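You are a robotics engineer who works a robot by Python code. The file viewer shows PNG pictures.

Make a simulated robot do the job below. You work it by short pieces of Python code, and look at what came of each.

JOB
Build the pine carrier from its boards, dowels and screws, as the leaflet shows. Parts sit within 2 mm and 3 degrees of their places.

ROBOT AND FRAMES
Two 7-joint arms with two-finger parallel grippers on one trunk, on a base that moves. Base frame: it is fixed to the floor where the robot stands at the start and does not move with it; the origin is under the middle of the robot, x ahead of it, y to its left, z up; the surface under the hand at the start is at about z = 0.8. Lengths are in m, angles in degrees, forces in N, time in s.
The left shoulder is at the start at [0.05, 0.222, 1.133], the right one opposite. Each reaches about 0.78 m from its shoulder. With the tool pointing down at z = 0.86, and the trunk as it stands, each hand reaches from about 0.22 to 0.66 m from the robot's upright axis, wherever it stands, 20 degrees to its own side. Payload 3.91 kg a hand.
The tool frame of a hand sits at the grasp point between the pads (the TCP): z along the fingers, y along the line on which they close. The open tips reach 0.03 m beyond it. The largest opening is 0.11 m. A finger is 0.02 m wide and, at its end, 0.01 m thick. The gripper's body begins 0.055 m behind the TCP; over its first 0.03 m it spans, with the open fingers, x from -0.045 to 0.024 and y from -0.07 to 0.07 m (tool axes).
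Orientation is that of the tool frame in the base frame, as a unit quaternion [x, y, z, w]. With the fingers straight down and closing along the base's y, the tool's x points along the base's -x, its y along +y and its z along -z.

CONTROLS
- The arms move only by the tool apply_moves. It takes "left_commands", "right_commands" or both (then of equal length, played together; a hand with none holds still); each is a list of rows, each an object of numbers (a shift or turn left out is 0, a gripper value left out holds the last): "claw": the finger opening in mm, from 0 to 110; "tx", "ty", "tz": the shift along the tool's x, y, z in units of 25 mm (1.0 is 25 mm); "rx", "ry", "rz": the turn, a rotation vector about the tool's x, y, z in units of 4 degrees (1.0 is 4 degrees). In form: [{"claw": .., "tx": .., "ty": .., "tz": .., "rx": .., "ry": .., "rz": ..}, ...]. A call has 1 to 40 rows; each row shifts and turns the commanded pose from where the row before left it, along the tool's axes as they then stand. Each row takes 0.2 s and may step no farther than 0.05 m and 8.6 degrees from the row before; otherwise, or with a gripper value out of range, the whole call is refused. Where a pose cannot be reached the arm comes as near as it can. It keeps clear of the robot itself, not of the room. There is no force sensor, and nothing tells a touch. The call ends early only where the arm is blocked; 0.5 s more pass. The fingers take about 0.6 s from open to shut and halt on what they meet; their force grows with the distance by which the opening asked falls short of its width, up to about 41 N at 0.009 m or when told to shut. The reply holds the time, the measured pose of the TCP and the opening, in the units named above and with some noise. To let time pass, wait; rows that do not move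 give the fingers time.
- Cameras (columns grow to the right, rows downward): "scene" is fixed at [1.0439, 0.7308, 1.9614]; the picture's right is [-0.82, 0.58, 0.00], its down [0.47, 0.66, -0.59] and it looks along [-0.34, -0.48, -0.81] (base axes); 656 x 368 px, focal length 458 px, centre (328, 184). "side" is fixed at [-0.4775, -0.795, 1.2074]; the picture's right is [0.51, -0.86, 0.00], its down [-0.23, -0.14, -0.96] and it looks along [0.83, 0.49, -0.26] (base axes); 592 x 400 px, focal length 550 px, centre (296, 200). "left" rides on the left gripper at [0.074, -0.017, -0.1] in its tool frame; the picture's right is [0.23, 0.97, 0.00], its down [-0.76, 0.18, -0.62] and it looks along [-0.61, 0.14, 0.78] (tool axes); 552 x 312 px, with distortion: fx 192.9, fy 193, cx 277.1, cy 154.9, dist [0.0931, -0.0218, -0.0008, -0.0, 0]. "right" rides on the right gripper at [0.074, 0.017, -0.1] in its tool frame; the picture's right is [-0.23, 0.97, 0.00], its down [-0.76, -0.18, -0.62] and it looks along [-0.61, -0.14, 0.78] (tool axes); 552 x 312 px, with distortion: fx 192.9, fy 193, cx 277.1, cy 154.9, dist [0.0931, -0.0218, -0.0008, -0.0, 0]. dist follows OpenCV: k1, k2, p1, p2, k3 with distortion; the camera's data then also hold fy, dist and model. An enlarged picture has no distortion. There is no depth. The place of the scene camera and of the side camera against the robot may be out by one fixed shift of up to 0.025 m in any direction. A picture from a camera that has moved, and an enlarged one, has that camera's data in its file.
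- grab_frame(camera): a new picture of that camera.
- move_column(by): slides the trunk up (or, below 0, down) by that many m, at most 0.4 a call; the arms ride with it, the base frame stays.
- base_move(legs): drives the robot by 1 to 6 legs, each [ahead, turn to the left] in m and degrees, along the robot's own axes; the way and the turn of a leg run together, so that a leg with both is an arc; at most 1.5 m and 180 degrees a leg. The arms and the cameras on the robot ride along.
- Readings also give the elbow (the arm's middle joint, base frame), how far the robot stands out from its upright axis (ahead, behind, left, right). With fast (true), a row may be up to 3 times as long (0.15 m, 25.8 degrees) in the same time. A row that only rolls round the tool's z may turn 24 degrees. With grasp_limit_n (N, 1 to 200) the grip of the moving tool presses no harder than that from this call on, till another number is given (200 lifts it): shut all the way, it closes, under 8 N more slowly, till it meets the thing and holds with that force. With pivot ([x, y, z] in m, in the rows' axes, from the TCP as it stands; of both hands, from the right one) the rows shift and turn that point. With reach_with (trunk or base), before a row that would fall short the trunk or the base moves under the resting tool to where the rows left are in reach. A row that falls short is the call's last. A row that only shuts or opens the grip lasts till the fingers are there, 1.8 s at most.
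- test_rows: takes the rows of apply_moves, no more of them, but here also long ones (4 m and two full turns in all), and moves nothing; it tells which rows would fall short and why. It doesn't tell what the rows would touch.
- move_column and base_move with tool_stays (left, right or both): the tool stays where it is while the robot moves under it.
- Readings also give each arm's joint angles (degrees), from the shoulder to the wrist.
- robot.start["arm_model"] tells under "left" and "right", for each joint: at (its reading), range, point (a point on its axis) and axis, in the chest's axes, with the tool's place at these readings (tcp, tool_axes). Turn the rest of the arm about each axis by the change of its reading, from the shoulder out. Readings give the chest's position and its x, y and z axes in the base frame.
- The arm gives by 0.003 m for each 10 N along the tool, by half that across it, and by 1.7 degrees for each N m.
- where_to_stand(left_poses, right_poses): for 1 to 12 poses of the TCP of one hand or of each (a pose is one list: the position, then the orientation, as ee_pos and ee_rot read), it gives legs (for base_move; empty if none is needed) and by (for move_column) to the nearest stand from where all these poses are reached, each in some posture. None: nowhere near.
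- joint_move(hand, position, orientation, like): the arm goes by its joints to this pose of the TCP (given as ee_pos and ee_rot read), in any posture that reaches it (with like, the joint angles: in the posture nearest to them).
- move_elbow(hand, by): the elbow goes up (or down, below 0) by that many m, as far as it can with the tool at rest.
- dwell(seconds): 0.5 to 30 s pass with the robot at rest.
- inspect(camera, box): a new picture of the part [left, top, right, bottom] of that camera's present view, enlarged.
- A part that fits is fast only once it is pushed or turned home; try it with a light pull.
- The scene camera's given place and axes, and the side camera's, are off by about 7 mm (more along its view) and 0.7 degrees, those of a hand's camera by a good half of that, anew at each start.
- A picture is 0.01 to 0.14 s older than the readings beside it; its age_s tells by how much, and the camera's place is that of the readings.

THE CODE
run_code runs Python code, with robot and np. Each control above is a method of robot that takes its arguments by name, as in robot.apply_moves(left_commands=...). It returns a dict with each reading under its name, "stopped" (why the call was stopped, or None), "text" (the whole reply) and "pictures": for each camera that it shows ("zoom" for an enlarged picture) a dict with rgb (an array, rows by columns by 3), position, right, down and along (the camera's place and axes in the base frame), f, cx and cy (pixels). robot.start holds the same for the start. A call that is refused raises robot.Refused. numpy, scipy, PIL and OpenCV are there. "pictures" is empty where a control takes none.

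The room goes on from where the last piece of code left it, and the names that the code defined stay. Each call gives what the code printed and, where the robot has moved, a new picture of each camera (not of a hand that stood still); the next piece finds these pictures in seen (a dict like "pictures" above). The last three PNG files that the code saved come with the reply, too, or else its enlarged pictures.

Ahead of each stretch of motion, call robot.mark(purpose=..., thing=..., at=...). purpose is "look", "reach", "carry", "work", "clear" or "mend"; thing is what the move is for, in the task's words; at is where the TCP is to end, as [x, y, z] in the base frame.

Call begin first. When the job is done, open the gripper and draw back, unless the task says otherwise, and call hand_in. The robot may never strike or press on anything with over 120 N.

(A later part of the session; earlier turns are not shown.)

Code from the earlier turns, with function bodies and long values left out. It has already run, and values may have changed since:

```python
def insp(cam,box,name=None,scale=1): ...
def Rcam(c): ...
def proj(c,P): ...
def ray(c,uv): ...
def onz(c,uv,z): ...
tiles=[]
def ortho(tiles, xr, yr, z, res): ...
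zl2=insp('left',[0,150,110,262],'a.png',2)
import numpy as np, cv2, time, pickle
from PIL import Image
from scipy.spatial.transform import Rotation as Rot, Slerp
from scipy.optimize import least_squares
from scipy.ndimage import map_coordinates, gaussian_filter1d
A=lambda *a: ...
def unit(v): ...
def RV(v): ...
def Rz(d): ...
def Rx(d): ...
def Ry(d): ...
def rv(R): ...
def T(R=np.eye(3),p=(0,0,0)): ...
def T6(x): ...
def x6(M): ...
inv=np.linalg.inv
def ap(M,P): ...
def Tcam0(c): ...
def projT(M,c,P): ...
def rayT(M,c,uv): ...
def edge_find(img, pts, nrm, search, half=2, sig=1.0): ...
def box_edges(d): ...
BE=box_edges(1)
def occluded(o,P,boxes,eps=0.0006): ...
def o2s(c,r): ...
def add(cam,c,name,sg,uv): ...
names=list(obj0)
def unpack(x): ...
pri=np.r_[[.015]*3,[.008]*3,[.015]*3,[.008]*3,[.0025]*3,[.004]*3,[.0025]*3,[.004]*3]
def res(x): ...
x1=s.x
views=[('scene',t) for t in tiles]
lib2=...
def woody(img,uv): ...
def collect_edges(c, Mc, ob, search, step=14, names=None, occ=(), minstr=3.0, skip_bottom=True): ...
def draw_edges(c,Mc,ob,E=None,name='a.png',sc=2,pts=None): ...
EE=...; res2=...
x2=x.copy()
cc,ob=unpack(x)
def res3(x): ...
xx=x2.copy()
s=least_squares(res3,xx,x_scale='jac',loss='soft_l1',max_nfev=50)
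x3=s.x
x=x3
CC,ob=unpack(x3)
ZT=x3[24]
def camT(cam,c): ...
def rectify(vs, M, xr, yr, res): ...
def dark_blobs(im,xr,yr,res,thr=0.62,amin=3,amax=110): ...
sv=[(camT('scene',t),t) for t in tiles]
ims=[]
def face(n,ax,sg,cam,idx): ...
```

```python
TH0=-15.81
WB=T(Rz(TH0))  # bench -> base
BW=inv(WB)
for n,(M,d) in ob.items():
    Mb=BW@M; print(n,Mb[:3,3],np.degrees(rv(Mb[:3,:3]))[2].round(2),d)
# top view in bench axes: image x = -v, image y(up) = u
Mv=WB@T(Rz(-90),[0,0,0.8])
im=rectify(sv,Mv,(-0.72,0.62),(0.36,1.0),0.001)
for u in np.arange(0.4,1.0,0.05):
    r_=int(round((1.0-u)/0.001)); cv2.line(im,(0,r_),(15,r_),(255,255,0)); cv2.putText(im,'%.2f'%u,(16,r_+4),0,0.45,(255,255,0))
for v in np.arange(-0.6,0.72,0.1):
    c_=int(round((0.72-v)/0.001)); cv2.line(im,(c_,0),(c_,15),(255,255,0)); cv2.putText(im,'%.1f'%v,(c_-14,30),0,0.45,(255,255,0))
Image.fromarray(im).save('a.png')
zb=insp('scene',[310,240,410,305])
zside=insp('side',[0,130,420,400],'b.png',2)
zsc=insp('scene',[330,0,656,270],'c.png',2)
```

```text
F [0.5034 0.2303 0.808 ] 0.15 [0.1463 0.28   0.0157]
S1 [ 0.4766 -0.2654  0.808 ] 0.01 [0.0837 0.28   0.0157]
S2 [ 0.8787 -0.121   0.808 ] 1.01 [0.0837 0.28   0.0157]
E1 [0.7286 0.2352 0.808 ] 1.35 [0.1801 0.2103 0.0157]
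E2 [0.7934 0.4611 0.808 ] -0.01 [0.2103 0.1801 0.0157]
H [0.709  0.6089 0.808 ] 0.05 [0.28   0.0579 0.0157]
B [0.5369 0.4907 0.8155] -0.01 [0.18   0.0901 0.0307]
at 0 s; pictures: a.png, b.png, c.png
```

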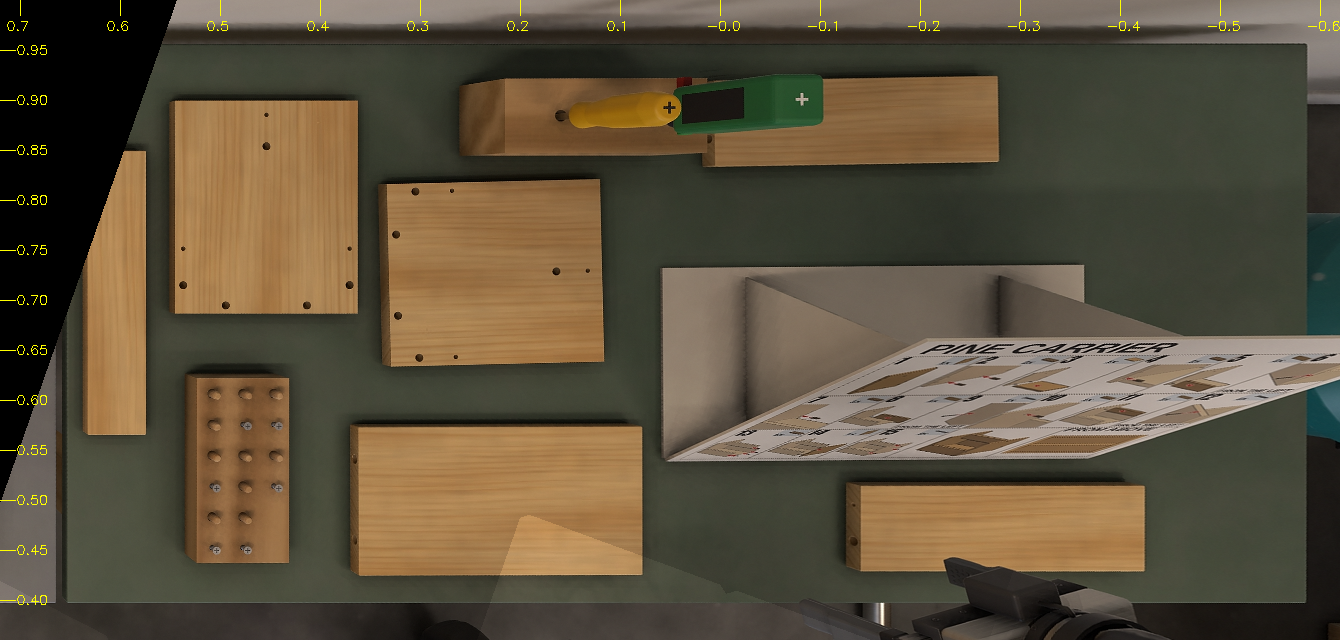

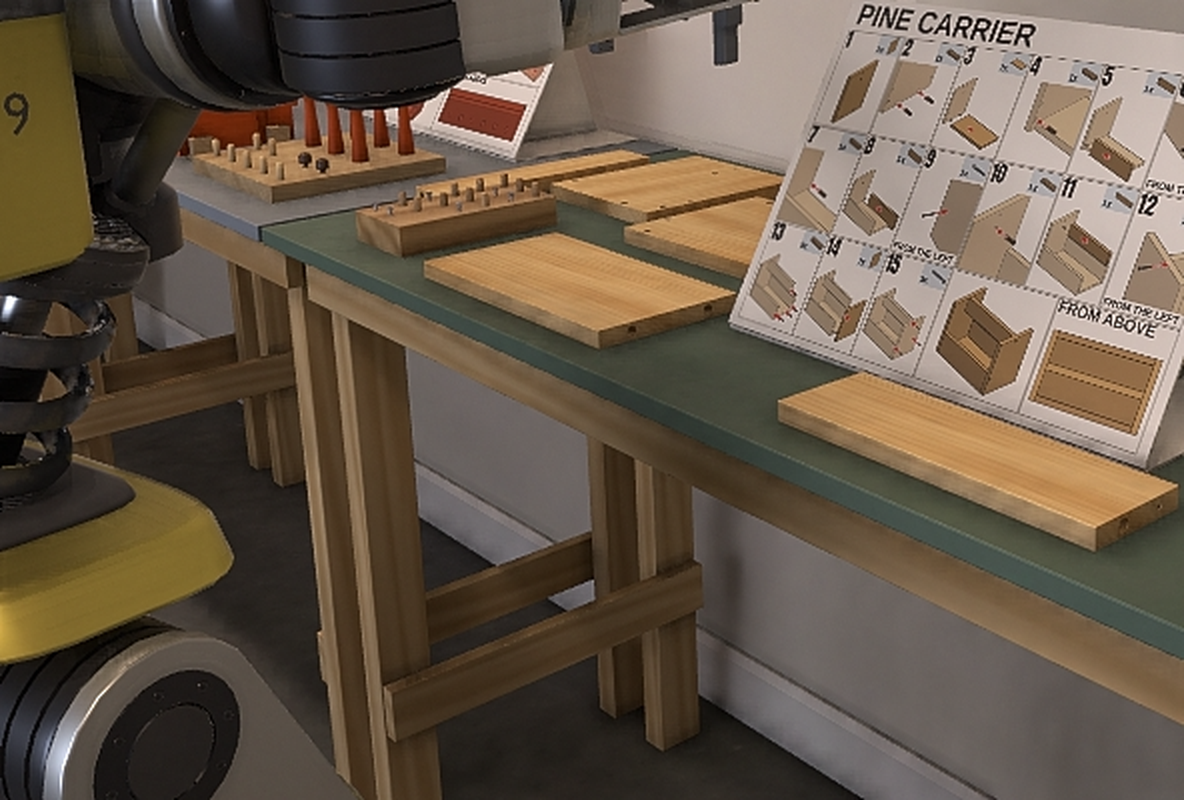

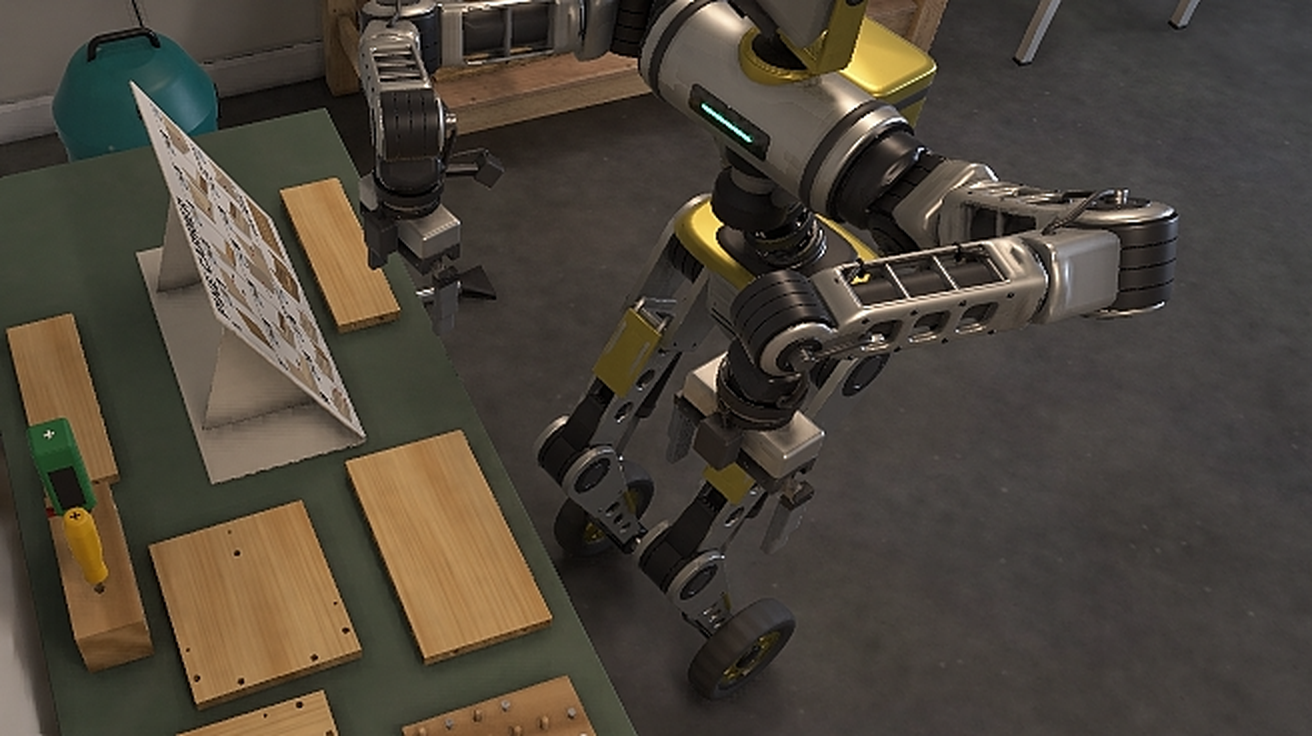

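```python
za=insp('scene',[150,20,380,170]); zb_=insp('side',[250,105,470,290]); zd=insp('scene',[160,145,270,250])
def tri(L):
    Aa=np.zeros((3,3)); b=np.zeros(3)
    for M,c,uv in L:
        d=rayT(M,c,uv)[0]; Pm=np.eye(3)-np.outer(d,d); Aa+=Pm; b+=Pm@M[:3,3]
    P=np.linalg.solve(Aa,b); return P,[np.linalg.norm(projT(M,c,P)[0]-uv).round(1) for M,c,uv in L]
h2=lambda p:(A(p)-.5)/2
for nm,p1,p2 in [('leaf top left',(605,476),(170,23)),('leaf top right',(448,48),(509,60)),('leaf bot left',(869,692),(77,270)),('leaf bot right',(704,298),(392,382))]:
    P,e=tri([(camT('scene',za),za,h2(p1)),(camT('side',zb_),zb_,A(p2))]); print(nm,ap(BW,P),e)
def onplane(M,c,uv,p0,n):
    d=rayT(M,c,uv); t=((A(p0)-M[:3,3])@A(n))/(d@A(n)); return M[:3,3]+d*t[:,None]
Md=BW@camT('scene',zd); print('scene cam',Md[:3,3],'side cam',(BW@camT('side',zb_))[:3,3])
print('holder bottom',onplane(Md,zd,h2([(607,712),(769,664)]),[0,0,.8],[0,0,1]))
pb=onplane(Md,zd,h2([(607,712),(769,664)]),[0,0,.8],[0,0,1])
pt=onplane(Md,zd,h2([(567,629),(741,578)]),pb[0],[0,1,0]); print('holder top',pt)
zh=pt[:,2].mean(); print('far',onplane(Md,zd,h2([(488,265),(651,222),(629,497)]),[0,0,zh],[0,0,1]))
hy=onplane(Md,zd,h2([(629,497)]),[0,0,zh],[0,0,1])[0]
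print('yellow top',onplane(Md,zd,h2([(567,310)]),hy,[0,1,0]))
for vv in (0.12,0.13,0.14,0.15): print('green top',onplane(Md,zd,h2([(500,101)]),[0,vv,0],[0,1,0]))
Ml=BW@camT('left',zl2); print(tri([(Md,zd,h2((500,101))),(Ml,zl2,h2((0,561)))]))
z1=insp('scene',[280,0,390,130],'a.png',2)
z2=insp('side',[0,0,330,260],'b.png',2)
z3=insp('scene',[400,90,510,200],'c.png',2)
```

```text
leaf top left [0.69   0.0634 1.064 ] [np.float64(1.1), np.float64(1.1)]
leaf top right [ 0.6939 -0.3593  1.0657] [np.float64(0.0), np.float64(0.0)]
leaf bot left [0.5422 0.0584 0.8065] [np.float64(0.5), np.float64(0.6)]
leaf bot right [ 0.5425 -0.3594  0.8064] [np.float64(0.1), np.float64(0.1)]
scene cam [0.7958 0.9796 1.9742] side cam [-0.2442 -0.9025  1.221 ]
holder bottom [[0.9134 0.2604 0.8   ]
 [0.8455 0.2604 0.8   ]]
holder top [[0.9146 0.2604 0.8688]
 [0.8448 0.2604 0.8692]]
far [[0.9148 0.0705 0.869 ]
 [0.8444 0.0707 0.869 ]
 [0.8798 0.2074 0.869 ]]
yellow top [[0.8764 0.2074 0.9978]]
green top [[0.8811 0.12   1.0227]]
green top [[0.8801 0.13   1.0338]]
green top [[0.8791 0.14   1.0448]]
green top [[0.8781 0.15   1.0559]]
(array([0.8808, 0.1268, 1.0278]), [np.float64(2.2), np.float64(4.1)])
at 0 s; pictures: a.png, b.png, c.png
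```

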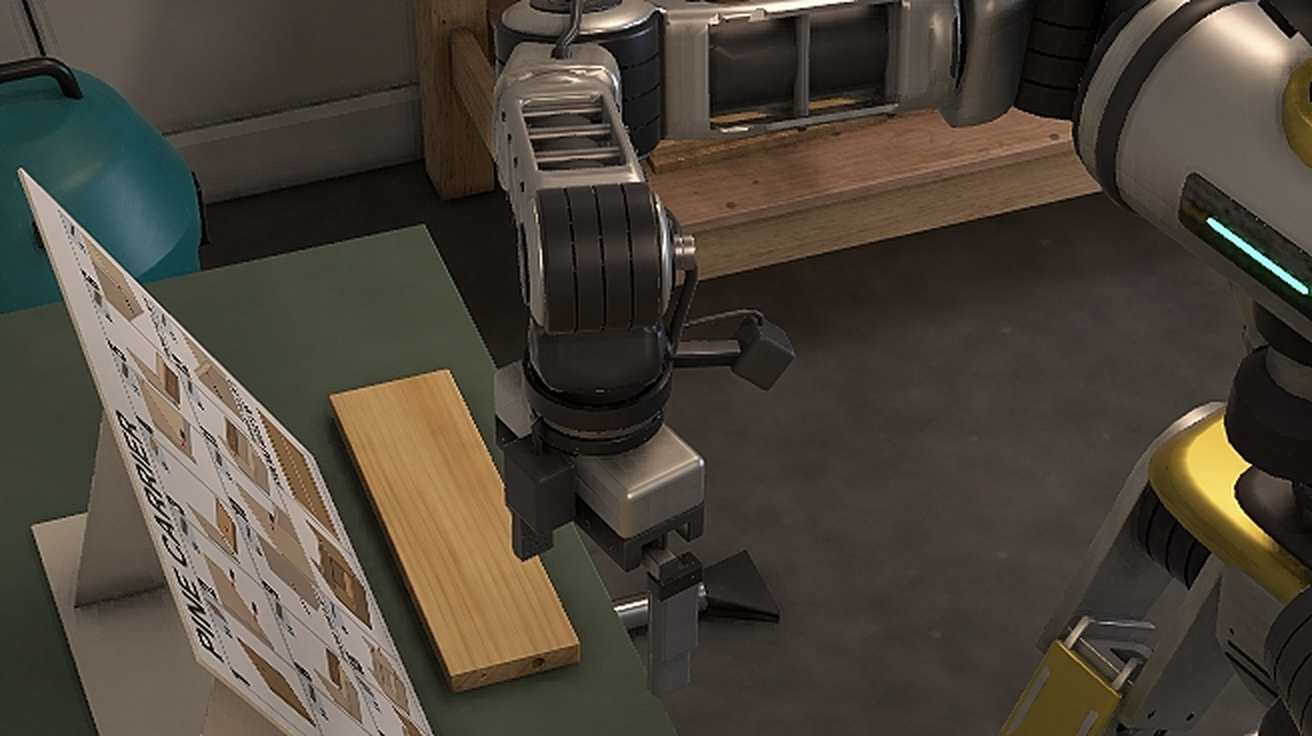

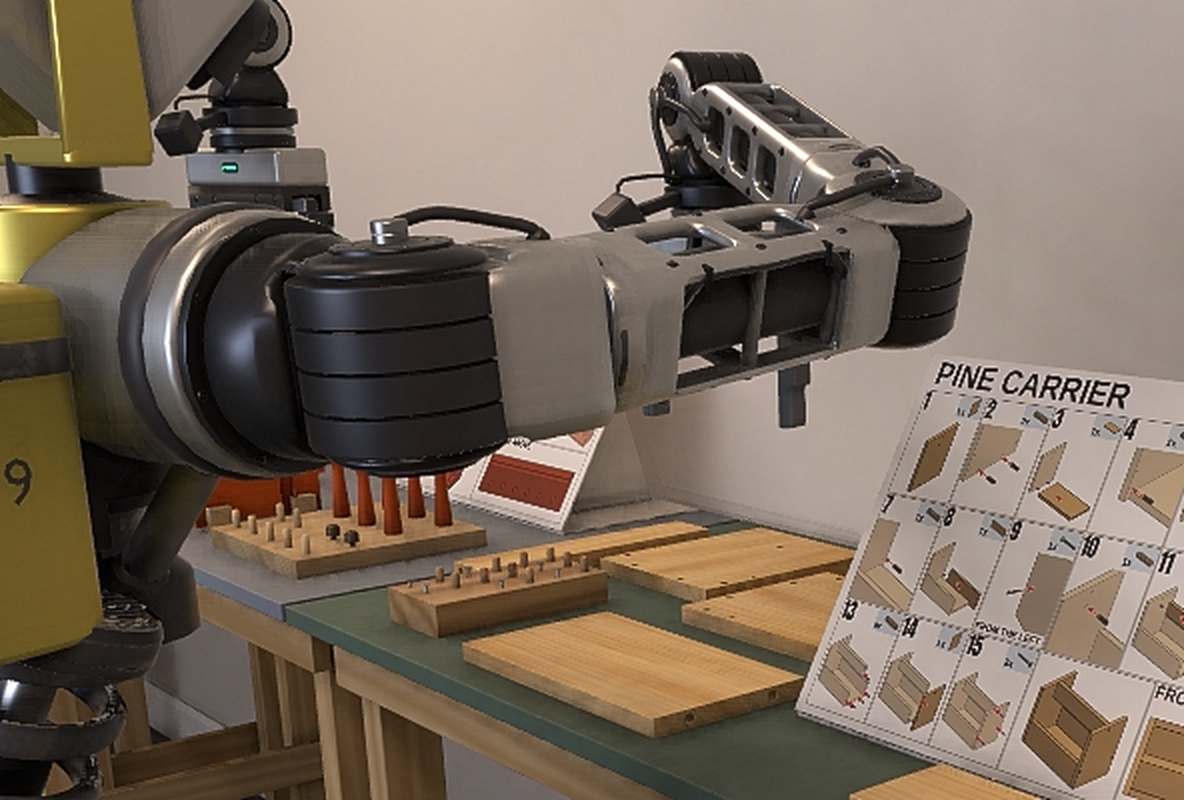

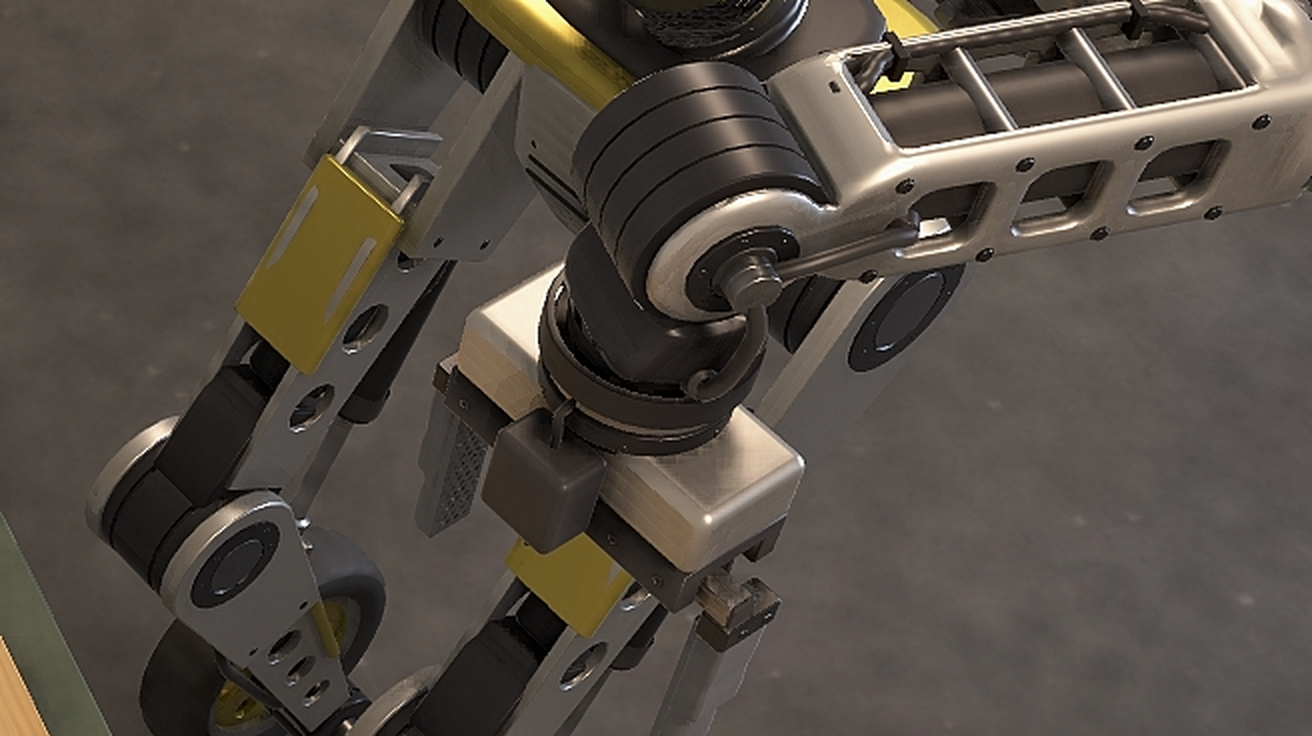

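```python
print('pelvis',tri([(camT('scene',z1),z1,h2((1160,490))),(camT('side',zside),zside,h2((232,565)))]))
Ms=camT('scene',z3)
for yy in (-0.10,-0.13,-0.16): print('knee',onplane(Ms,z3,h2([(130,560)]),[0,yy,0],[0,1,0]),'thigh',onplane(Ms,z3,h2([(365,185),(275,345)]),[0,yy,0],[0,1,0]))
Mg=camT('scene',z1)
print('cam body',tri([(camT('scene',z1),z1,h2((765,352))),(camT('side',z2),z2,h2((618,212)))]))
print('finger tip',tri([(camT('scene',z1),z1,h2((668,690))),(camT('side',z2),z2,h2((656,412)))]))
t=robot.test_rows(left_commands=[{'tx':-2,'tz':2},{'tx':-8,'tz':2}]); print(t)
t=robot.where_to_stand(right_poses=[[0.8125,-0.3558,0.835,0,1,0,0]]); print(t)
print(robot.start['text'])
```

```text
pelvis (array([ 0.0045, -0.1276,  0.8277]), [np.float64(2.2), np.float64(2.7)])
knee [[ 0.2109 -0.1     0.4856]] thigh [[ 0.0662 -0.1     0.7253]
 [ 0.1164 -0.1     0.622 ]]
knee [[ 0.1811 -0.13    0.4315]] thigh [[ 0.0311 -0.13    0.6799]
 [ 0.0831 -0.13    0.5728]]
knee [[ 0.1512 -0.16    0.3774]] thigh [[-0.004  -0.16    0.6346]
 [ 0.0498 -0.16    0.5237]]
cam body (array([ 0.4082, -0.0442,  1.1816]), [np.float64(1.9), np.float64(1.3)])
finger tip (array([ 0.4892, -0.0043,  1.0353]), [np.float64(0.3), np.float64(0.2)])
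{'stopped': None, 'text': 'left hand would fall short: row 2 (row 2: joint 1, 2 at its end (1 is at the shoulder); short by 0.114 m and 0.0 degrees; no clear posture reaches the last pose from here; it does with the base 0.2 m ahead and 0.0 to the left; with reach_with the robot looks for a place from which the rows are in reach)', 'left hand would fall short': 'row 2 (row 2: joint 1, 2 at its end (1 is at the shoulder); short by 0.114 m and 0.0 degrees; no clear posture reaches the last pose from here; it does with the base 0.2 m ahead and 0.0 to the left; with reach_with the robot looks for a place from which the rows are in reach)', 'pictures': {}}
{'stopped': None, 'text': 'legs: [[0.0, -45.0], [0.2121, 0.0], [0.0, 105.0]]\nby: -0.1', 'legs': [[0.0, -45.0], [0.2121, 0.0], [0.0, 105.0]], 'by': -0.1, 'pictures': {}}
clock: 0.0
left_ee_pos: [0.44, 0.3497, 1.1192]
left_ee_rot: [0.0, 1.0, 0.0, 0.0]
left_gripper_width: 0.1102
left_joint angles: [-30.5, 130.3, 37.0, 88.7, 123.8, -90.1, 21.8]
left_elbow: [0.1687, 0.4435, 1.2975]
right_ee_pos: [0.488, -0.0646, 1.0633]
right_ee_rot: [0.0, 1.0, 0.0, 0.0]
right_gripper_width: 0.11
right_joint angles: [94.4, 17.6, -73.1, 78.2, -89.6, 108.7, -118.7]
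right_elbow: [0.3373, -0.2916, 1.1615]
trunk travel left (down, up): [-0.375, 0.107]
robot x, y, heading: [-0.0018, 0.002, -0.0]
stands out: [0.533, 0.293, 0.513, 0.363]
chest position: [0.0003, -0.0002, 1.1341]
chest axes: [[1.0, 0.0, 0.0], [0.0, 1.0, 0.0], [0.0, 0.0, 1.0]]
at 0 s; pictures: scene, side
```

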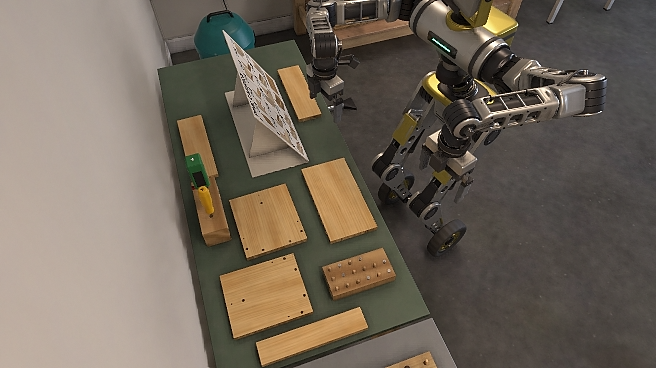

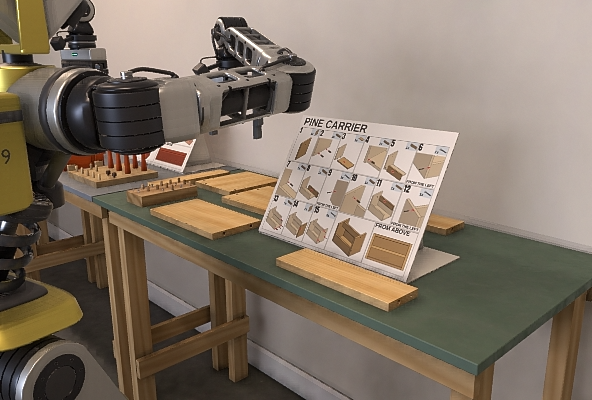

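```python
lib3=r'''
AM=robot.start['arm_model']
def _skew(a): return np.array([[0,-a[2],a[1]],[a[2],0,-a[0]],[-a[1],a[0],0]])
KIN={}
for h in ('left','right'):
    m=AM[h]; ax=np.array([unit(a) for a in m['axis']]); Rt=np.array(m['tool_axes']).T; u_,s_,v_=np.linalg.svd(Rt)
    KIN[h]=dict(q0=np.radians(m['at']),lim=np.radians(m['range']),p=A(m['point']),a=ax,K=[_skew(a) for a in ax],K2=[_skew(a)@_skew(a) for a in ax],T0=T(u_@v_,m['tcp']))
def fk(h,q):
    k=KIN[h]; R=np.eye(3); t=np.zeros(3); P=np.zeros((7,3)); Ax=np.zeros((7,3))
    for i in range(7):
        P[i]=R@k['p'][i]+t; Ax[i]=R@k['a'][i]; d=q[i]-k['q0'][i]
        Ri=np.eye(3)+np.sin(d)*k['K'][i]+(1-np.cos(d))*k['K2'][i]
        t=t+R@(k['p'][i]-Ri@k['p'][i]); R=R@Ri
    return T(R@k['T0'][:3,:3],R@k['T0'][:3,3]+t),P,Ax
def _rv(R):
    c=np.clip((np.trace(R)-1)/2,-1,1); a=np.arccos(c); w=A(R[2,1]-R[1,2],R[0,2]-R[2,0],R[1,0]-R[0,1])
    if a>3.0: return rv(R)
    return w*(0.5 if a<1e-6 else a/(2*np.sin(a)))
def jac(M,P,Ax): return np.vstack([np.cross(Ax,M[:3,3]-P).T,Ax.T*0.25])
def ik(h,Mt,q,it=40,null=None):
    lim=KIN[h]['lim']; q=q.copy()
    for n in range(it):
        M,P,Ax=fk(h,q); e=np.r_[Mt[:3,3]-M[:3,3],_rv(Mt[:3,:3]@M[:3,:3].T)*0.25]; en=np.linalg.norm(e)
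        if en<2e-5 and n>0: break
        J=jac(M,P,Ax); w=np.ones(7)
        for _ in range(3):
            Jw=J*w; dq=w*(Jw.T@np.linalg.solve(Jw@Jw.T+np.eye(6)*(1e-5+0.05*en**2),e))
            bad=((q+dq<lim[:,0])|(q+dq>lim[:,1]))&(w>0)
            if not bad.any(): break
            w[bad]=0
        mx=np.abs(dq).max()
        if mx>0.4: dq*=0.4/mx
        q=np.clip(q+dq,lim[:,0],lim[:,1])
    return q,en
def chestT(u,v,head,z): return T(Rz(head),[u,v,z])
def ori(z,x):
    z=unit(z); x=A(x); x=unit(x-z*(x@z)); return np.c_[x,np.cross(z,x),z]
def azel(az,el): a,e=np.radians(az),np.radians(el); return A(np.cos(a)*np.cos(e),np.sin(a)*np.cos(e),np.sin(e))
def _boxpts(x,y,z,n=(2,2,2)):
    g=np.meshgrid(np.linspace(*x,n[0]),np.linspace(*y,n[1]),np.linspace(*z,n[2])); return np.c_[g[0].ravel(),g[1].ravel(),g[2].ravel()]
def hand_pts(h,w):
    s=-1 if h=='left' else 1; L=[];R=[];N=[]
    def add(p,r,n): p=np.atleast_2d(p); L.append(p); R.extend([r]*len(p)); N.extend([n]*len(p))
    add(_boxpts((-.025,.025),(-.07,.07),(-.105,-.055),(3,8,3)),0,'body')
    add(_boxpts((-.055,-.025),(-.018,.018),(-.11,-.07),(2,3,3)),0,'box'); add(_boxpts((-.046,-.025),(-.012,.012),(-.07,-.055)),0,'box')
    add([[.082,s*.02,-.117]],.023,'cam'); add([[.055,s*.013,-.125]],.012,'cam')
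    add([[0,0,-.12],[0,0,-.15]],.041,'flange')
    for sg in (-1,1):
        add(_boxpts((-.01,.01),(sg*w/2,sg*(w/2+.01)),(.008,.03),(3,2,4)),0,'tip')
        add(_boxpts((-.011,.011),(sg*w/2,sg*(w/2+.017)),(-.055,.006),(2,2,6)),0,'finger')
    return np.vstack(L),A(R),N
def arm_pts(h,q,C):
    M,P,Ax=fk(h,q); t=np.linspace(0,1,7)[:,None]
    ua=P[1]+(P[3]-P[1])*t[2:-1]; fa=P[3]+(P[5]-P[3])*t[1:-1]
    return ap(C,np.vstack([ua,P[3],fa,P[5]])),A([.055]*4+[.065]+[.047]*5+[.052]),['upper']*4+['elbow']+['fore']*5+['wrist']
def sdf(box,P):
    M,d=box; q=np.abs((P-M[:3,3])@M[:3,:3])-A(d)/2
    return np.linalg.norm(np.maximum(q,0),axis=1)+np.minimum(q.max(1),0)
def aabb(x,y,z): return (T(p=[np.mean(x),np.mean(y),np.mean(z)]),A(x[1]-x[0],y[1]-y[0],z[1]-z[0]))
FIX={'bench':aabb((.398,.957),(-.586,1.8),(.70,.80)),'wall':aabb((.985,1.2),(-2,2),(0,2.5)),
 'sheet':(T(Ry(30),[.618,-.15,.934]),A(.006,.424,.302)),'gusset':(T(Ry(30),[.66,-.15,.885]),A(.09,.31,.2)),'plate':aabb((.54,.733),(-.364,.058),(.8,.803)),
 'holder':aabb((.845,.915),(.07,.26),(.8,.869)),'yellow':aabb((.862,.896),(.19,.224),(.869,.998)),'driver':aabb((.856,.904),(.104,.144),(.869,1.028)),
 'block':aabb((.447,.627),(.446,.536),(.8,.831)),'pins':aabb((.457,.617),(.456,.526),(.83,.846)),'neigh':aabb((.45,.95),(.74,1.4),(.8,.95))}
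def self_boxes(C):
    return {'chest':(C@T(p=[0.01,0,0.0]),A(.19,.30,.19)),'head':(C@T(p=[0,0,.25]),A(.2,.2,.3)),'waist':(C@T(p=[0,0,-.2]),A(.14,.14,.25)),'pelvis':(C@T(p=[-.05,0,-.39]),A(.2,.33,.18)),'thigh':(C@T(Ry(-25),[.05,0,-.58]),A(.12,.36,.35))}
def clearance(h,M,w,q,C,env,skip=(),held=None):
    out=[]; p,r,n=hand_pts(h,w); p=ap(M,p)
    if held is not None: p=np.vstack([p,ap(M,held)]); r=np.r_[r,np.zeros(len(held))]; n=n+['held']*len(held)
    if q is not None:
        p2,r2,n2=arm_pts(h,q,C); p=np.vstack([p,p2]); r=np.r_[r,r2]; n=n+n2
    n=np.array(n); E=dict(env); E.update(self_boxes(C))
    for k,b in E.items():
        if k in skip: continue
        d=sdf(b,p)-r
        for s in skip:
            if isinstance(s,tuple) and s[1] in (k,'*'): d[n==s[0]]=9
        if k in ('chest','head','waist'): d[n=='upper']=9
        i=np.argmin(d); out.append((round(float(d[i]),4),str(n[i]),k))
    return sorted(out)
def margin(h,q): lim=KIN[h]['lim']; return np.degrees(np.minimum(q-lim[:,0],lim[:,1]-q))
def ik_all(h,M,C,n=24,seed=0):
    rng=np.random.default_rng(seed); lim=KIN[h]['lim']; Mt=inv(C)@M; S=[]
    for i in range(n):
        q=lim[:,0]+(lim[:,1]-lim[:,0])*rng.uniform(.1,.9,7); q[1]=np.radians(rng.uniform(0,75)); q[0]=np.radians(rng.uniform(0,120))
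        q,e=ik(h,Mt,q,60)
        if e<3e-4: S.append(q)
    return S
def best(h,M,C,env,w=.02,skip=(),k=2,n=24,held=None):
    out=[]
    for q in ik_all(h,M,C,n):
        if q[1]>np.radians(80): continue
        cl=[c for c in clearance(h,M,w,q,C,env,skip+(('tip','*'),('finger','*')),held)]
        out.append((min(margin(h,q).min()/500,.05,cl[0][0])+1e-5*margin(h,q).min(),np.degrees(q).round(),cl[0],ap(C,fk(h,q)[1][3]).round(2)))
    out.sort(key=lambda a:-a[0]); return out[:k]
def show(nm,h,M,C,env,**kw):
    b=best(h,M,C,env,**kw); print(nm,h,'NONE' if not b else '')
    for s,q,c,e in b: print('    %.3f'%s,q,c,'elbow',e)
def tipT(R,tip,s=0.0): return T(R,A(tip)-R[:,2]*(0.03-s))
'''
open('/workdir/lib3.py','w').write(lib3); exec(lib3)
OB={n:(BW@M,d) for n,(M,d) in ob.items()}
env=dict(FIX); env.update({k:v for k,v in OB.items() if k!='B'})
C=chestT(.21,.08,0,1.134); Ch=chestT(.21,.08,0,1.23)
t0=time.time()
for CC_ in (C,Ch):
  print('-----',CC_[2,3])
  show('dowel pick',  'left',tipT(ori([0,0,-1],[-1,0,0]),[.612,.49,.833]),CC_,env)
  show('far hole',  'left',tipT(ori([0,0,-1],[-1,0,0]),[.766,.333,.82]),CC_,env)
  show('floor drag',  'left',tipT(ori([0,0,-1],[-1,0,0]),[.51,.23,.803]),CC_,env,w=.1)
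  for sx in (1,-1):
    R=ori(azel(-25,0),[0,sx,0]); show('floor pinch %d'%sx,'left',tipT(R,[.39,.225,.808]),CC_,env,w=.04)
    show(' tower',  'left',tipT(Rx(90)@R,[.69,.333,.955]),CC_,env)
print(time.time()-t0)
```

```text
----- 1.134
dowel pick left 
    0.050 [  86.   76. -101.  100.   87.  -76.   24.] (0.072, 'body', 'pins') elbow [0.35 0.59 1.12]
    0.050 [  96.   76. -112.  100.   89.  -73.   24.] (0.072, 'body', 'pins') elbow [0.35 0.59 1.14]
far hole left 
    0.050 [  86.   35. -103.   65.   94.  -75.   30.] (0.065, 'body', 'holder') elbow [0.52 0.46 1.11]
    0.050 [  90.   34. -110.   65.   98.  -72.   30.] (0.065, 'body', 'holder') elbow [0.52 0.45 1.13]
floor drag left 
    0.028 [  89.   45. -115.  130. -108.   71.  -92.] (0.0722, 'body', 'F') elbow [0.48 0.5  1.12]
    0.028 [  51.   47.  -74.  130. -118.   96. -102.] (0.0722, 'body', 'F') elbow [0.43 0.51 1.  ]
floor pinch 1 left 
    -0.010 [ -38.   57.  -58.  119. -124.  -62.   40.] (-0.0107, 'box', 'pelvis') elbow [0.16 0.54 0.99]
    -0.010 [ -40.   56.  -56.  119.   54.   61. -139.] (-0.0107, 'box', 'pelvis') elbow [0.15 0.54 0.99]
 tower left 
    0.012 [   5.   44.  -13.  138.    9.  -69. -138.] (0.0909, 'elbow', 'bench') elbow [0.3  0.51 0.92]
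    0.012 [  19.   63.  -33.  138.    8.  -66. -115.] (0.1316, 'box', 'F') elbow [0.32 0.56 1.  ]
floor pinch -1 left 
    -0.029 [-37.  57. -61. 119.  57.  63.  39.] (-0.029, 'cam', 'pelvis') elbow [0.16 0.54 0.99]
    -0.029 [-34.  58. -63. 119.  58.  64.  39.] (-0.029, 'cam', 'pelvis') elbow [0.17 0.54 0.99]
 tower left 
    0.012 [  3.   2.   7. 138.   7. -76.  -3.] (0.0135, 'elbow', 'pelvis') elbow [0.29 0.32 0.84]
    0.012 [  2.  32.  -6. 138.   9. -71.  28.] (0.0696, 'elbow', 'bench') elbow [0.29 0.46 0.88]
----- 1.23
dowel pick left 
    0.050 [ 57.  70. -81.  92.  78. -68.  23.] (0.072, 'body', 'pins') elbow [0.36 0.58 1.17]
    0.050 [ 45.  69. -67.  92.  74. -72.  22.] (0.072, 'body', 'pins') elbow [0.35 0.57 1.15]
far hole left 
    0.050 [  76.   29. -104.   53.   92.  -66.   26.] (0.065, 'body', 'holder') elbow [0.52 0.43 1.16]
    0.050 [ 64.  29. -77.  53.  72. -76.  24.] (0.065, 'body', 'holder') elbow [0.5  0.43 1.11]
floor drag left 
    0.050 [  40.   45.  -77.  119. -132.   86. -108.] (0.0722, 'body', 'F') elbow [0.41 0.5  1.06]
    0.050 [  78.   40. -122.  119. -121.   62.  -90.] (0.0722, 'body', 'F') elbow [0.49 0.48 1.17]
floor pinch 1 left 
    -0.019 [ -14.   48.  -83.   94.   63.   75. -134.] (-0.0191, 'box', 'thigh') elbow [0.21 0.51 1.02]
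    -0.019 [ -30.   44.  -60.   94.   49.   65. -127.] (-0.0191, 'box', 'thigh') elbow [0.16 0.5  1.03]
 tower left 
    0.033 [  -4.   45.  -21.  127.   -8.  -52. -127.] (0.1316, 'box', 'F') elbow [0.26 0.51 1.01]
    0.033 [   7.   58.  -38.  127.  -12.  -55. -108.] (0.1316, 'box', 'F') elbow [0.3  0.55 1.06]
floor pinch -1 left 
    -0.055 [ -23.   47.  -71.   94. -124.  -70. -131.] (-0.0552, 'cam', 'pelvis') elbow [0.18 0.51 1.03]
    -0.055 [-12.  48. -86.  94.  64.  76.  45.] (-0.0552, 'cam', 'pelvis') elbow [0.22 0.51 1.02]
 tower left 
    0.033 [ -8.  36. -14. 127.  -4. -51.  41.] (0.104, 'cam', 'F') elbow [0.25 0.47 0.99]
    0.033 [-10.  26.  -7. 127.  -1. -51.  27.] (0.104, 'cam', 'F') elbow [0.23 0.43 0.96]
7.333165168762207
at 0 s; pictures: none, as the robot has not moved
```

```python
lib4=r'''
S={}; CMD={}; LOG=[]
def upd(r):
    for h in ('left','right'):
        if h+'_ee_pos' in r:
            S[h]=BW@T(Rot.from_quat(r[h+'_ee_rot']).as_matrix(),r[h+'_ee_pos']); S[h+'w']=r[h+'_gripper_width']; S[h+'q']=np.radians(r[h+'_joint angles'])
    if 'chest position' in r:
        u_,s_,v_=np.linalg.svd(np.array(r['chest axes']).T); S['C']=BW@T(u_@v_,r['chest position']); S['clock']=r['clock']; S['trunk']=r['trunk travel left (down, up)']
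    for h in ('left','right'):
        if h in r.get('pictures',{}): S[h+'pic']=r['pictures'][h]
    LOG.append({k:v for k,v in r.items() if k!='pictures'})
    if r.get('stopped'): print('STOPPED:',r['stopped'])
    return r
def perr(M,Mt): return (M[:3,3]-Mt[:3,3])*1e3, np.degrees(rv(M[:3,:3]@Mt[:3,:3].T))
def status(hs=('left','right')):
    for h in hs:
        s=''
        if h in CMD: e=perr(S[h],CMD[h]); s='err mm %s deg %s'%(e[0].round(1),e[1].round(2))
        print(h,S[h][:3,3].round(4),'w %.1f'%(S[h+'w']*1e3),'q',np.degrees(S[h+'q']).round(),s)
    print('chest',S['C'][:3,3].round(4),'head %.2f'%np.degrees(rv(S['C'][:3,:3]))[2],'t',S['clock'])
def plan(M0,W,v=0.045,om=8.0,blend=0.04,acc=0.016,n=None,vend=None):
    # W: list of poses or (pose, claw mm); gives list of (pose, claw or None), corners rounded
    Ms=[M0]+[w[0] if isinstance(w,tuple) else w for w in W]; cl=[w[1] if isinstance(w,tuple) else None for w in W]
    k=v/np.radians(om); P=[];Q=[];I=[]; ds=0.001
    for i in range(len(W)):
        a,b=Ms[i],Ms[i+1]; r=rv(a[:3,:3].T@b[:3,:3]); L=max(np.linalg.norm(b[:3,3]-a[:3,3]),np.linalg.norm(r)*k,ds); m=int(np.ceil(L/ds))
        t=np.arange(0 if i==0 else 1,m+1)[:,None]/m
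        P.append(a[:3,3]+(b[:3,3]-a[:3,3])*t); Q.append((Rot.from_matrix(a[:3,:3])*Rot.from_rotvec(r*t)).as_quat()); I+= [i]*len(t)
    P=np.vstack(P); Q=np.vstack(Q)
    for i in range(1,len(Q)):
        if Q[i]@Q[i-1]<0: Q[i]=-Q[i]
    hb=int(blend/ds)
    if hb>0 and len(W)>1:
        X=np.c_[P,Q]; cs=np.vstack([np.zeros(7),np.cumsum(X,0)]); i=np.arange(len(X)); hw=np.minimum(hb,np.minimum(i,len(X)-1-i))
        X=(cs[i+hw+1]-cs[i-hw])/(2*hw+1)[:,None]; P=X[:,:3]; Q=X[:,3:]/np.linalg.norm(X[:,3:],axis=1)[:,None]
    Rr=Rot.from_quat(Q); d=np.maximum(np.linalg.norm(np.diff(P,axis=0),axis=1),(Rr[:-1].inv()*Rr[1:]).magnitude()*k)+1e-9
    s=np.r_[0,np.cumsum(d)]; L=s[-1]
    def prof(N):
        i=np.arange(N); w=np.minimum(np.minimum((i+1)*acc,(N-i)*(vend or acc)),v); return w
    N=1
    while prof(N).sum()<L: N+=1
    if n: N=max(N,n)
    w=prof(N); ss=np.cumsum(w)/w.sum()*L; f=np.interp(ss,s,np.arange(len(s))); out=[]; sl=Slerp(np.arange(len(s)),Rr); done=-1
    for j,fj in enumerate(f):
        p=A([np.interp(fj,np.arange(len(s)),P[:,a]) for a in range(3)]); seg=I[min(int(np.ceil(fj-1e-9)),len(I)-1)]; c=None
        for i in range(done+1,seg+1):
            if cl[i] is not None: c=cl[i]
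        done=seg; out.append((T(sl(min(fj,len(s)-1)).as_matrix(),p),c))
    out[-1]=(Ms[-1].copy(),out[-1][1])
    return out
def to_rows(M0,path):
    rows=[]; M=M0
    for Mn,c in path:
        D=inv(M)@Mn; t=D[:3,3]/0.025; r=np.degrees(rv(D[:3,:3]))/4
        row=dict(zip(('tx','ty','tz','rx','ry','rz'),[round(float(a),5) for a in np.r_[t,r]]))
        if c is not None: row['claw']=float(c)
        rows.append(row); M=Mn
    return rows
ENV={}; HELD={'left':None,'right':None}
def simulate(h,path,skip=(),C=None,q=None,w=None,env=None,verbose=True,nshow=3):
    C=S['C'] if C is None else C; q=S[h+'q'] if q is None else q; w=S[h+'w'] if w is None else w; env=ENV if env is None else env
    worst={}; Ci=inv(C); mm=(999,0,0); em=0; Qs=[]
    for i,(M,c) in enumerate(path):
        if c is not None: w=c/1e3
        q,e=ik(h,Ci@M,q); em=max(em,e); Qs.append(q); mg=margin(h,q)
        if mg.min()<mm[0]: mm=(round(mg.min()),int(mg.argmin())+1,i)
        for d,a,b in clearance(h,M,w,q,C,env,skip,HELD[h])[:6]:
            if (a,b) not in worst or d<worst[(a,b)][0]: worst[(a,b)]=(d,i)
    L=sorted((v[0],k[0],k[1],v[1]) for k,v in worst.items())
    if verbose: print(h,len(path),'rows; ik err %.1f mm; limit margin %s;'%(em*1e3,mm),'q end',np.degrees(q).round(),'clear',[(round(l[0]*1e3),)+l[1:] for l in L[:nshow]])
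    return Qs,L
def arm_gap(pl,Ql,pr,Qr,C=None,wl=.06,wr=.06):
    C=S['C'] if C is None else C; n=max(len(pl),len(pr)); b=(9,)
    for i in range(n):
        X=[]
        for h,p,Q,w in (('left',pl,Ql,wl),('right',pr,Qr,wr)):
            j=min(i,len(p)-1); a,r,nm=hand_pts(h,w); a2,r2,n2=arm_pts(h,Q[j],C); X.append((np.vstack([ap(p[j][0],a),a2]),np.r_[r,r2],nm+n2))
        D=np.linalg.norm(X[0][0][:,None]-X[1][0][None],axis=2)-X[0][1][:,None]-X[1][1][None]; k=np.unravel_index(D.argmin(),D.shape)
        if D[k]<b[0]: b=(round(float(D[k]),3),X[0][2][k[0]],X[1][2][k[1]],i)
    return b
def _rows(paths):
    n=max(len(p) for p in paths.values()); R={}
    for h,p in paths.items():
        r=to_rows(CMD[h],p); R[h+'_commands']=r+[{'tx':0.0}]*(n-len(r))
    return R,n
def check(skip=(),nshow=3,**paths):
    Q={h:simulate(h,p,skip,nshow=nshow)[0] for h,p in paths.items()}; P=dict(paths)
    for h in ('left','right'):
        if h not in P: P[h]=[(S[h],None)]; Q[h]=[S[h+'q']]
    print('arm gap',arm_gap(P['left'],Q['left'],P['right'],Q['right']))
    R,n=_rows(paths); t=robot.test_rows(**{k:v[:40] for k,v in R.items()}); print('test_rows:',t['text'][:400],'(first 40 of %d)'%n if n>40 else '')
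def run(kw={},quiet=False,**paths):
    R,n=_rows(paths)
    for i in range(0,n,40):
        r=upd(robot.apply_moves(**{k:v[i:i+40] for k,v in R.items()},**kw))
        extra=[k for k in r if k not in robot.start]
        for k in extra: print(k,':',r[k])
        if r['stopped']:
            for h in paths: CMD[h]=S[h].copy()
            break
        for h,p in paths.items(): CMD[h]=p[min(i+40,len(p))-1][0].copy()
    if not quiet: status(tuple(paths))
    return r
def hold(M,c=None,n=1): return [(M.copy(),c)]+[(M.copy(),None)]*(n-1)
def sh(M,d): N=M.copy(); N[:3,3]+=A(d); return N
def rot_about(M,R,p): p=A(p); return T(R,p-R@p)@M
def mark(purpose,thing,M): robot.mark(purpose=purpose,thing=thing,at=[round(float(a),4) for a in ap(WB,M[:3,3])])
def pose7(M): Mb=WB@M; return [float(a) for a in Mb[:3,3]],[float(a) for a in Rot.from_matrix(Mb[:3,:3]).as_quat()]
def cT(c): return BW@Tcam0(c)@T6(CC[c['cam']])
FULL={'scene':(656,368),'side':(592,400),'left':(552,312),'right':(552,312)}
def full(cam):
    if cam in ('scene','side'): c=dict(robot.start['pictures'][cam])
    else: c=dict(robot.grab_frame(camera=cam)['pictures'][cam])
    c['cam']=cam; return c
def look(cam,P,zoom=6,name=None,sc=2,c0=None):
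    c0=c0 or full(cam); uv=projT(cT(c0),c0,P).mean(0); W_,H_=FULL[cam]; w,h=W_/zoom,H_/zoom
    x=np.clip(uv[0]-w/2,0,W_-w); y=np.clip(uv[1]-h/2,0,H_-h)
    z=dict(insp(cam,[x,y,x+w,y+h],name,sc)); z['cam']=cam; z['t']=S['clock']; return z
'''
open('/workdir/lib4.py','w').write(lib4); exec(lib4)
upd(robot.start); CMD['left']=S['left'].copy(); CMD['right']=S['right'].copy(); ENV.update(env)
for i in range(2):
    g=robot.grab_frame(camera='left'); print({k:v for k,v in g.items() if k!='pictures'}, g['pictures']['left']['position'],g['pictures']['left']['right'])
# right hand draws in, clear of the leaflet
MR=BW@T(ori([0,0,-1],[-1,0,0]),[.29,-.22,1.06])
pR=plan(CMD['right'],[MR]); check(right=pR)
C=chestT(.21,.06,0,1.134)
for sx in (1,-1):
    R=ori(azel(-35,0),[0,sx,0]); show('floor pinch %d'%sx,'left',tipT(R,[.39,.235,.808]),C,env,w=.04)
show('pre','left',tipT(ori([0,0,-1],[-1,0,0]),[.612,.49,.93]),C,env,k=5)
```

```text
{'stopped': None, 'text': 'taken', 'taken': ''} [0.3663 0.3312 1.2197] [-0.2263  0.974  -0.0006]
{'stopped': None, 'text': 'taken', 'taken': ''} [0.3663 0.3312 1.2197] [-0.2263  0.974  -0.0006]
right 8 rows; ik err 0.0 mm; limit margin (4, 6, 6); q end [  89.   61.  -60.  134.  -69.  111. -104.] clear [(91, 'cam', 'chest', 7), (134, 'cam', 'head', 7), (144, 'tip', 'sheet', 0)]
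arm gap (0.284, 'body', 'body', 0)
test_rows: every row is in reach 
floor pinch 1 left 
    0.028 [ -10.   71.  -89.  117.   59.   70. -134.] (0.0278, 'box', 'pelvis') elbow [0.24 0.56 1.02]
    0.028 [   9.   70. -111.  117.   64.   76. -137.] (0.0278, 'box', 'pelvis') elbow [0.27 0.55 1.01]
floor pinch -1 left 
    0.004 [ -38.   67.  -56.  117. -130.  -62. -127.] (0.0041, 'cam', 'pelvis') elbow [0.19 0.55 1.02]
    0.004 [-36.  68. -58. 117.  51.  62.  53.] (0.0041, 'cam', 'pelvis') elbow [0.19 0.55 1.02]
pre left 
    0.050 [ 105.   79. -104.   99.   93.  -90.   20.] (0.169, 'body', 'pins') elbow [0.33 0.57 1.15]
    0.046 [ 94.  79. -92.  99.  91. -92.  20.] (0.169, 'body', 'pins') elbow [0.34 0.57 1.14]
    0.045 [ 122.   77. -124.   99.   96.  -86.   20.] (0.169, 'body', 'pins') elbow [0.33 0.57 1.17]
    0.044 [ 89.  79. -86.  99.  90. -93.  20.] (0.169, 'body', 'pins') elbow [0.34 0.57 1.13]
    0.041 [ 82.  79. -78.  99.  89. -95.  20.] (0.169, 'body', 'pins') elbow [0.34 0.57 1.13]
at 0 s; pictures: scene, side
```

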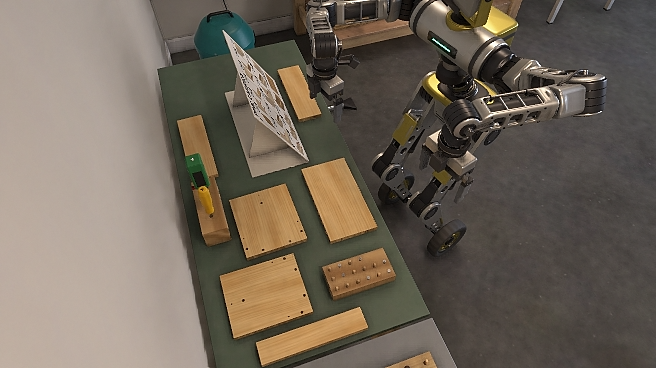

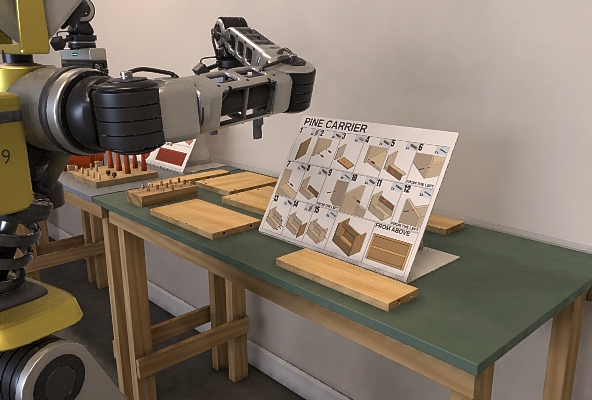

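```python
DOWN=ori([0,0,-1],[-1,0,0])
tgt=A(.21,.06)
robot.mark(purpose='reach',thing='dowel',at=[round(float(a),3) for a in ap(WB,[.60,.46,.93])])
MR=BW@T(DOWN,[.29,-.22,1.02]); run(right=plan(CMD['right'],[MR],v=.048))
Mrel=T(DOWN,[.60-.21,.4607-.06,.93])
q,e=ik('left',inv(T(p=[0,0,1.134]))@Mrel,np.radians([70,70,-70,97,85,-88,20])); print(np.degrees(q),e)
r=upd(robot.joint_move(hand='left',position=list(map(float,Mrel[:3,3])),orientation=[0,1,0,0],like=list(map(float,np.degrees(q)))))
print(r['text'])
```

```text
right joints allow a turn about the tool's z of : [280.0, -60.0]
right [ 0.3358 -0.1339  1.0215] w 110.0 q [  97.   66.  -78.  138.  -74.  100. -106.] err mm [-3.2 -1.2  1.5] deg [0. 0. 0.]
chest [0.0004 0.     1.1345] head 15.81 t 2.1
[ 69.7727  78.9616 -69.7967 106.0486  86.4452 -91.3612  26.3676] 1.1819500516154714e-08
clock: 5.8
left_ee_pos: [0.391, 0.3993, 0.9307]
left_ee_rot: [0.001, 1.0, 0.002, 0.001]
left_gripper_width: 0.1102
left_joint angles: [63.6, 78.5, -62.8, 106.3, 85.2, -92.6, 26.5]
left_elbow: [0.1232, 0.51, 1.1081]
right_ee_pos: [0.2866, -0.2203, 1.0218]
right_ee_rot: [0.0, 1.0, 0.0, 0.0]
right_gripper_width: 0.11
right_joint angles: [97.0, 65.7, -78.2, 137.7, -74.4, 100.0, -106.4]
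right_elbow: [0.1872, -0.4871, 1.1556]
trunk travel left (down, up): [-0.375, 0.107]
robot x, y, heading: [-0.0018, 0.002, -0.0]
stands out: [0.435, 0.293, 0.573, 0.545]
chest position: [0.0002, 0.0012, 1.1342]
chest axes: [[1.0, 0.0, 0.0001], [0.0, 1.0, 0.0], [-0.0001, 0.0, 1.0]]
at 6 s; pictures: scene, right, left, side
```

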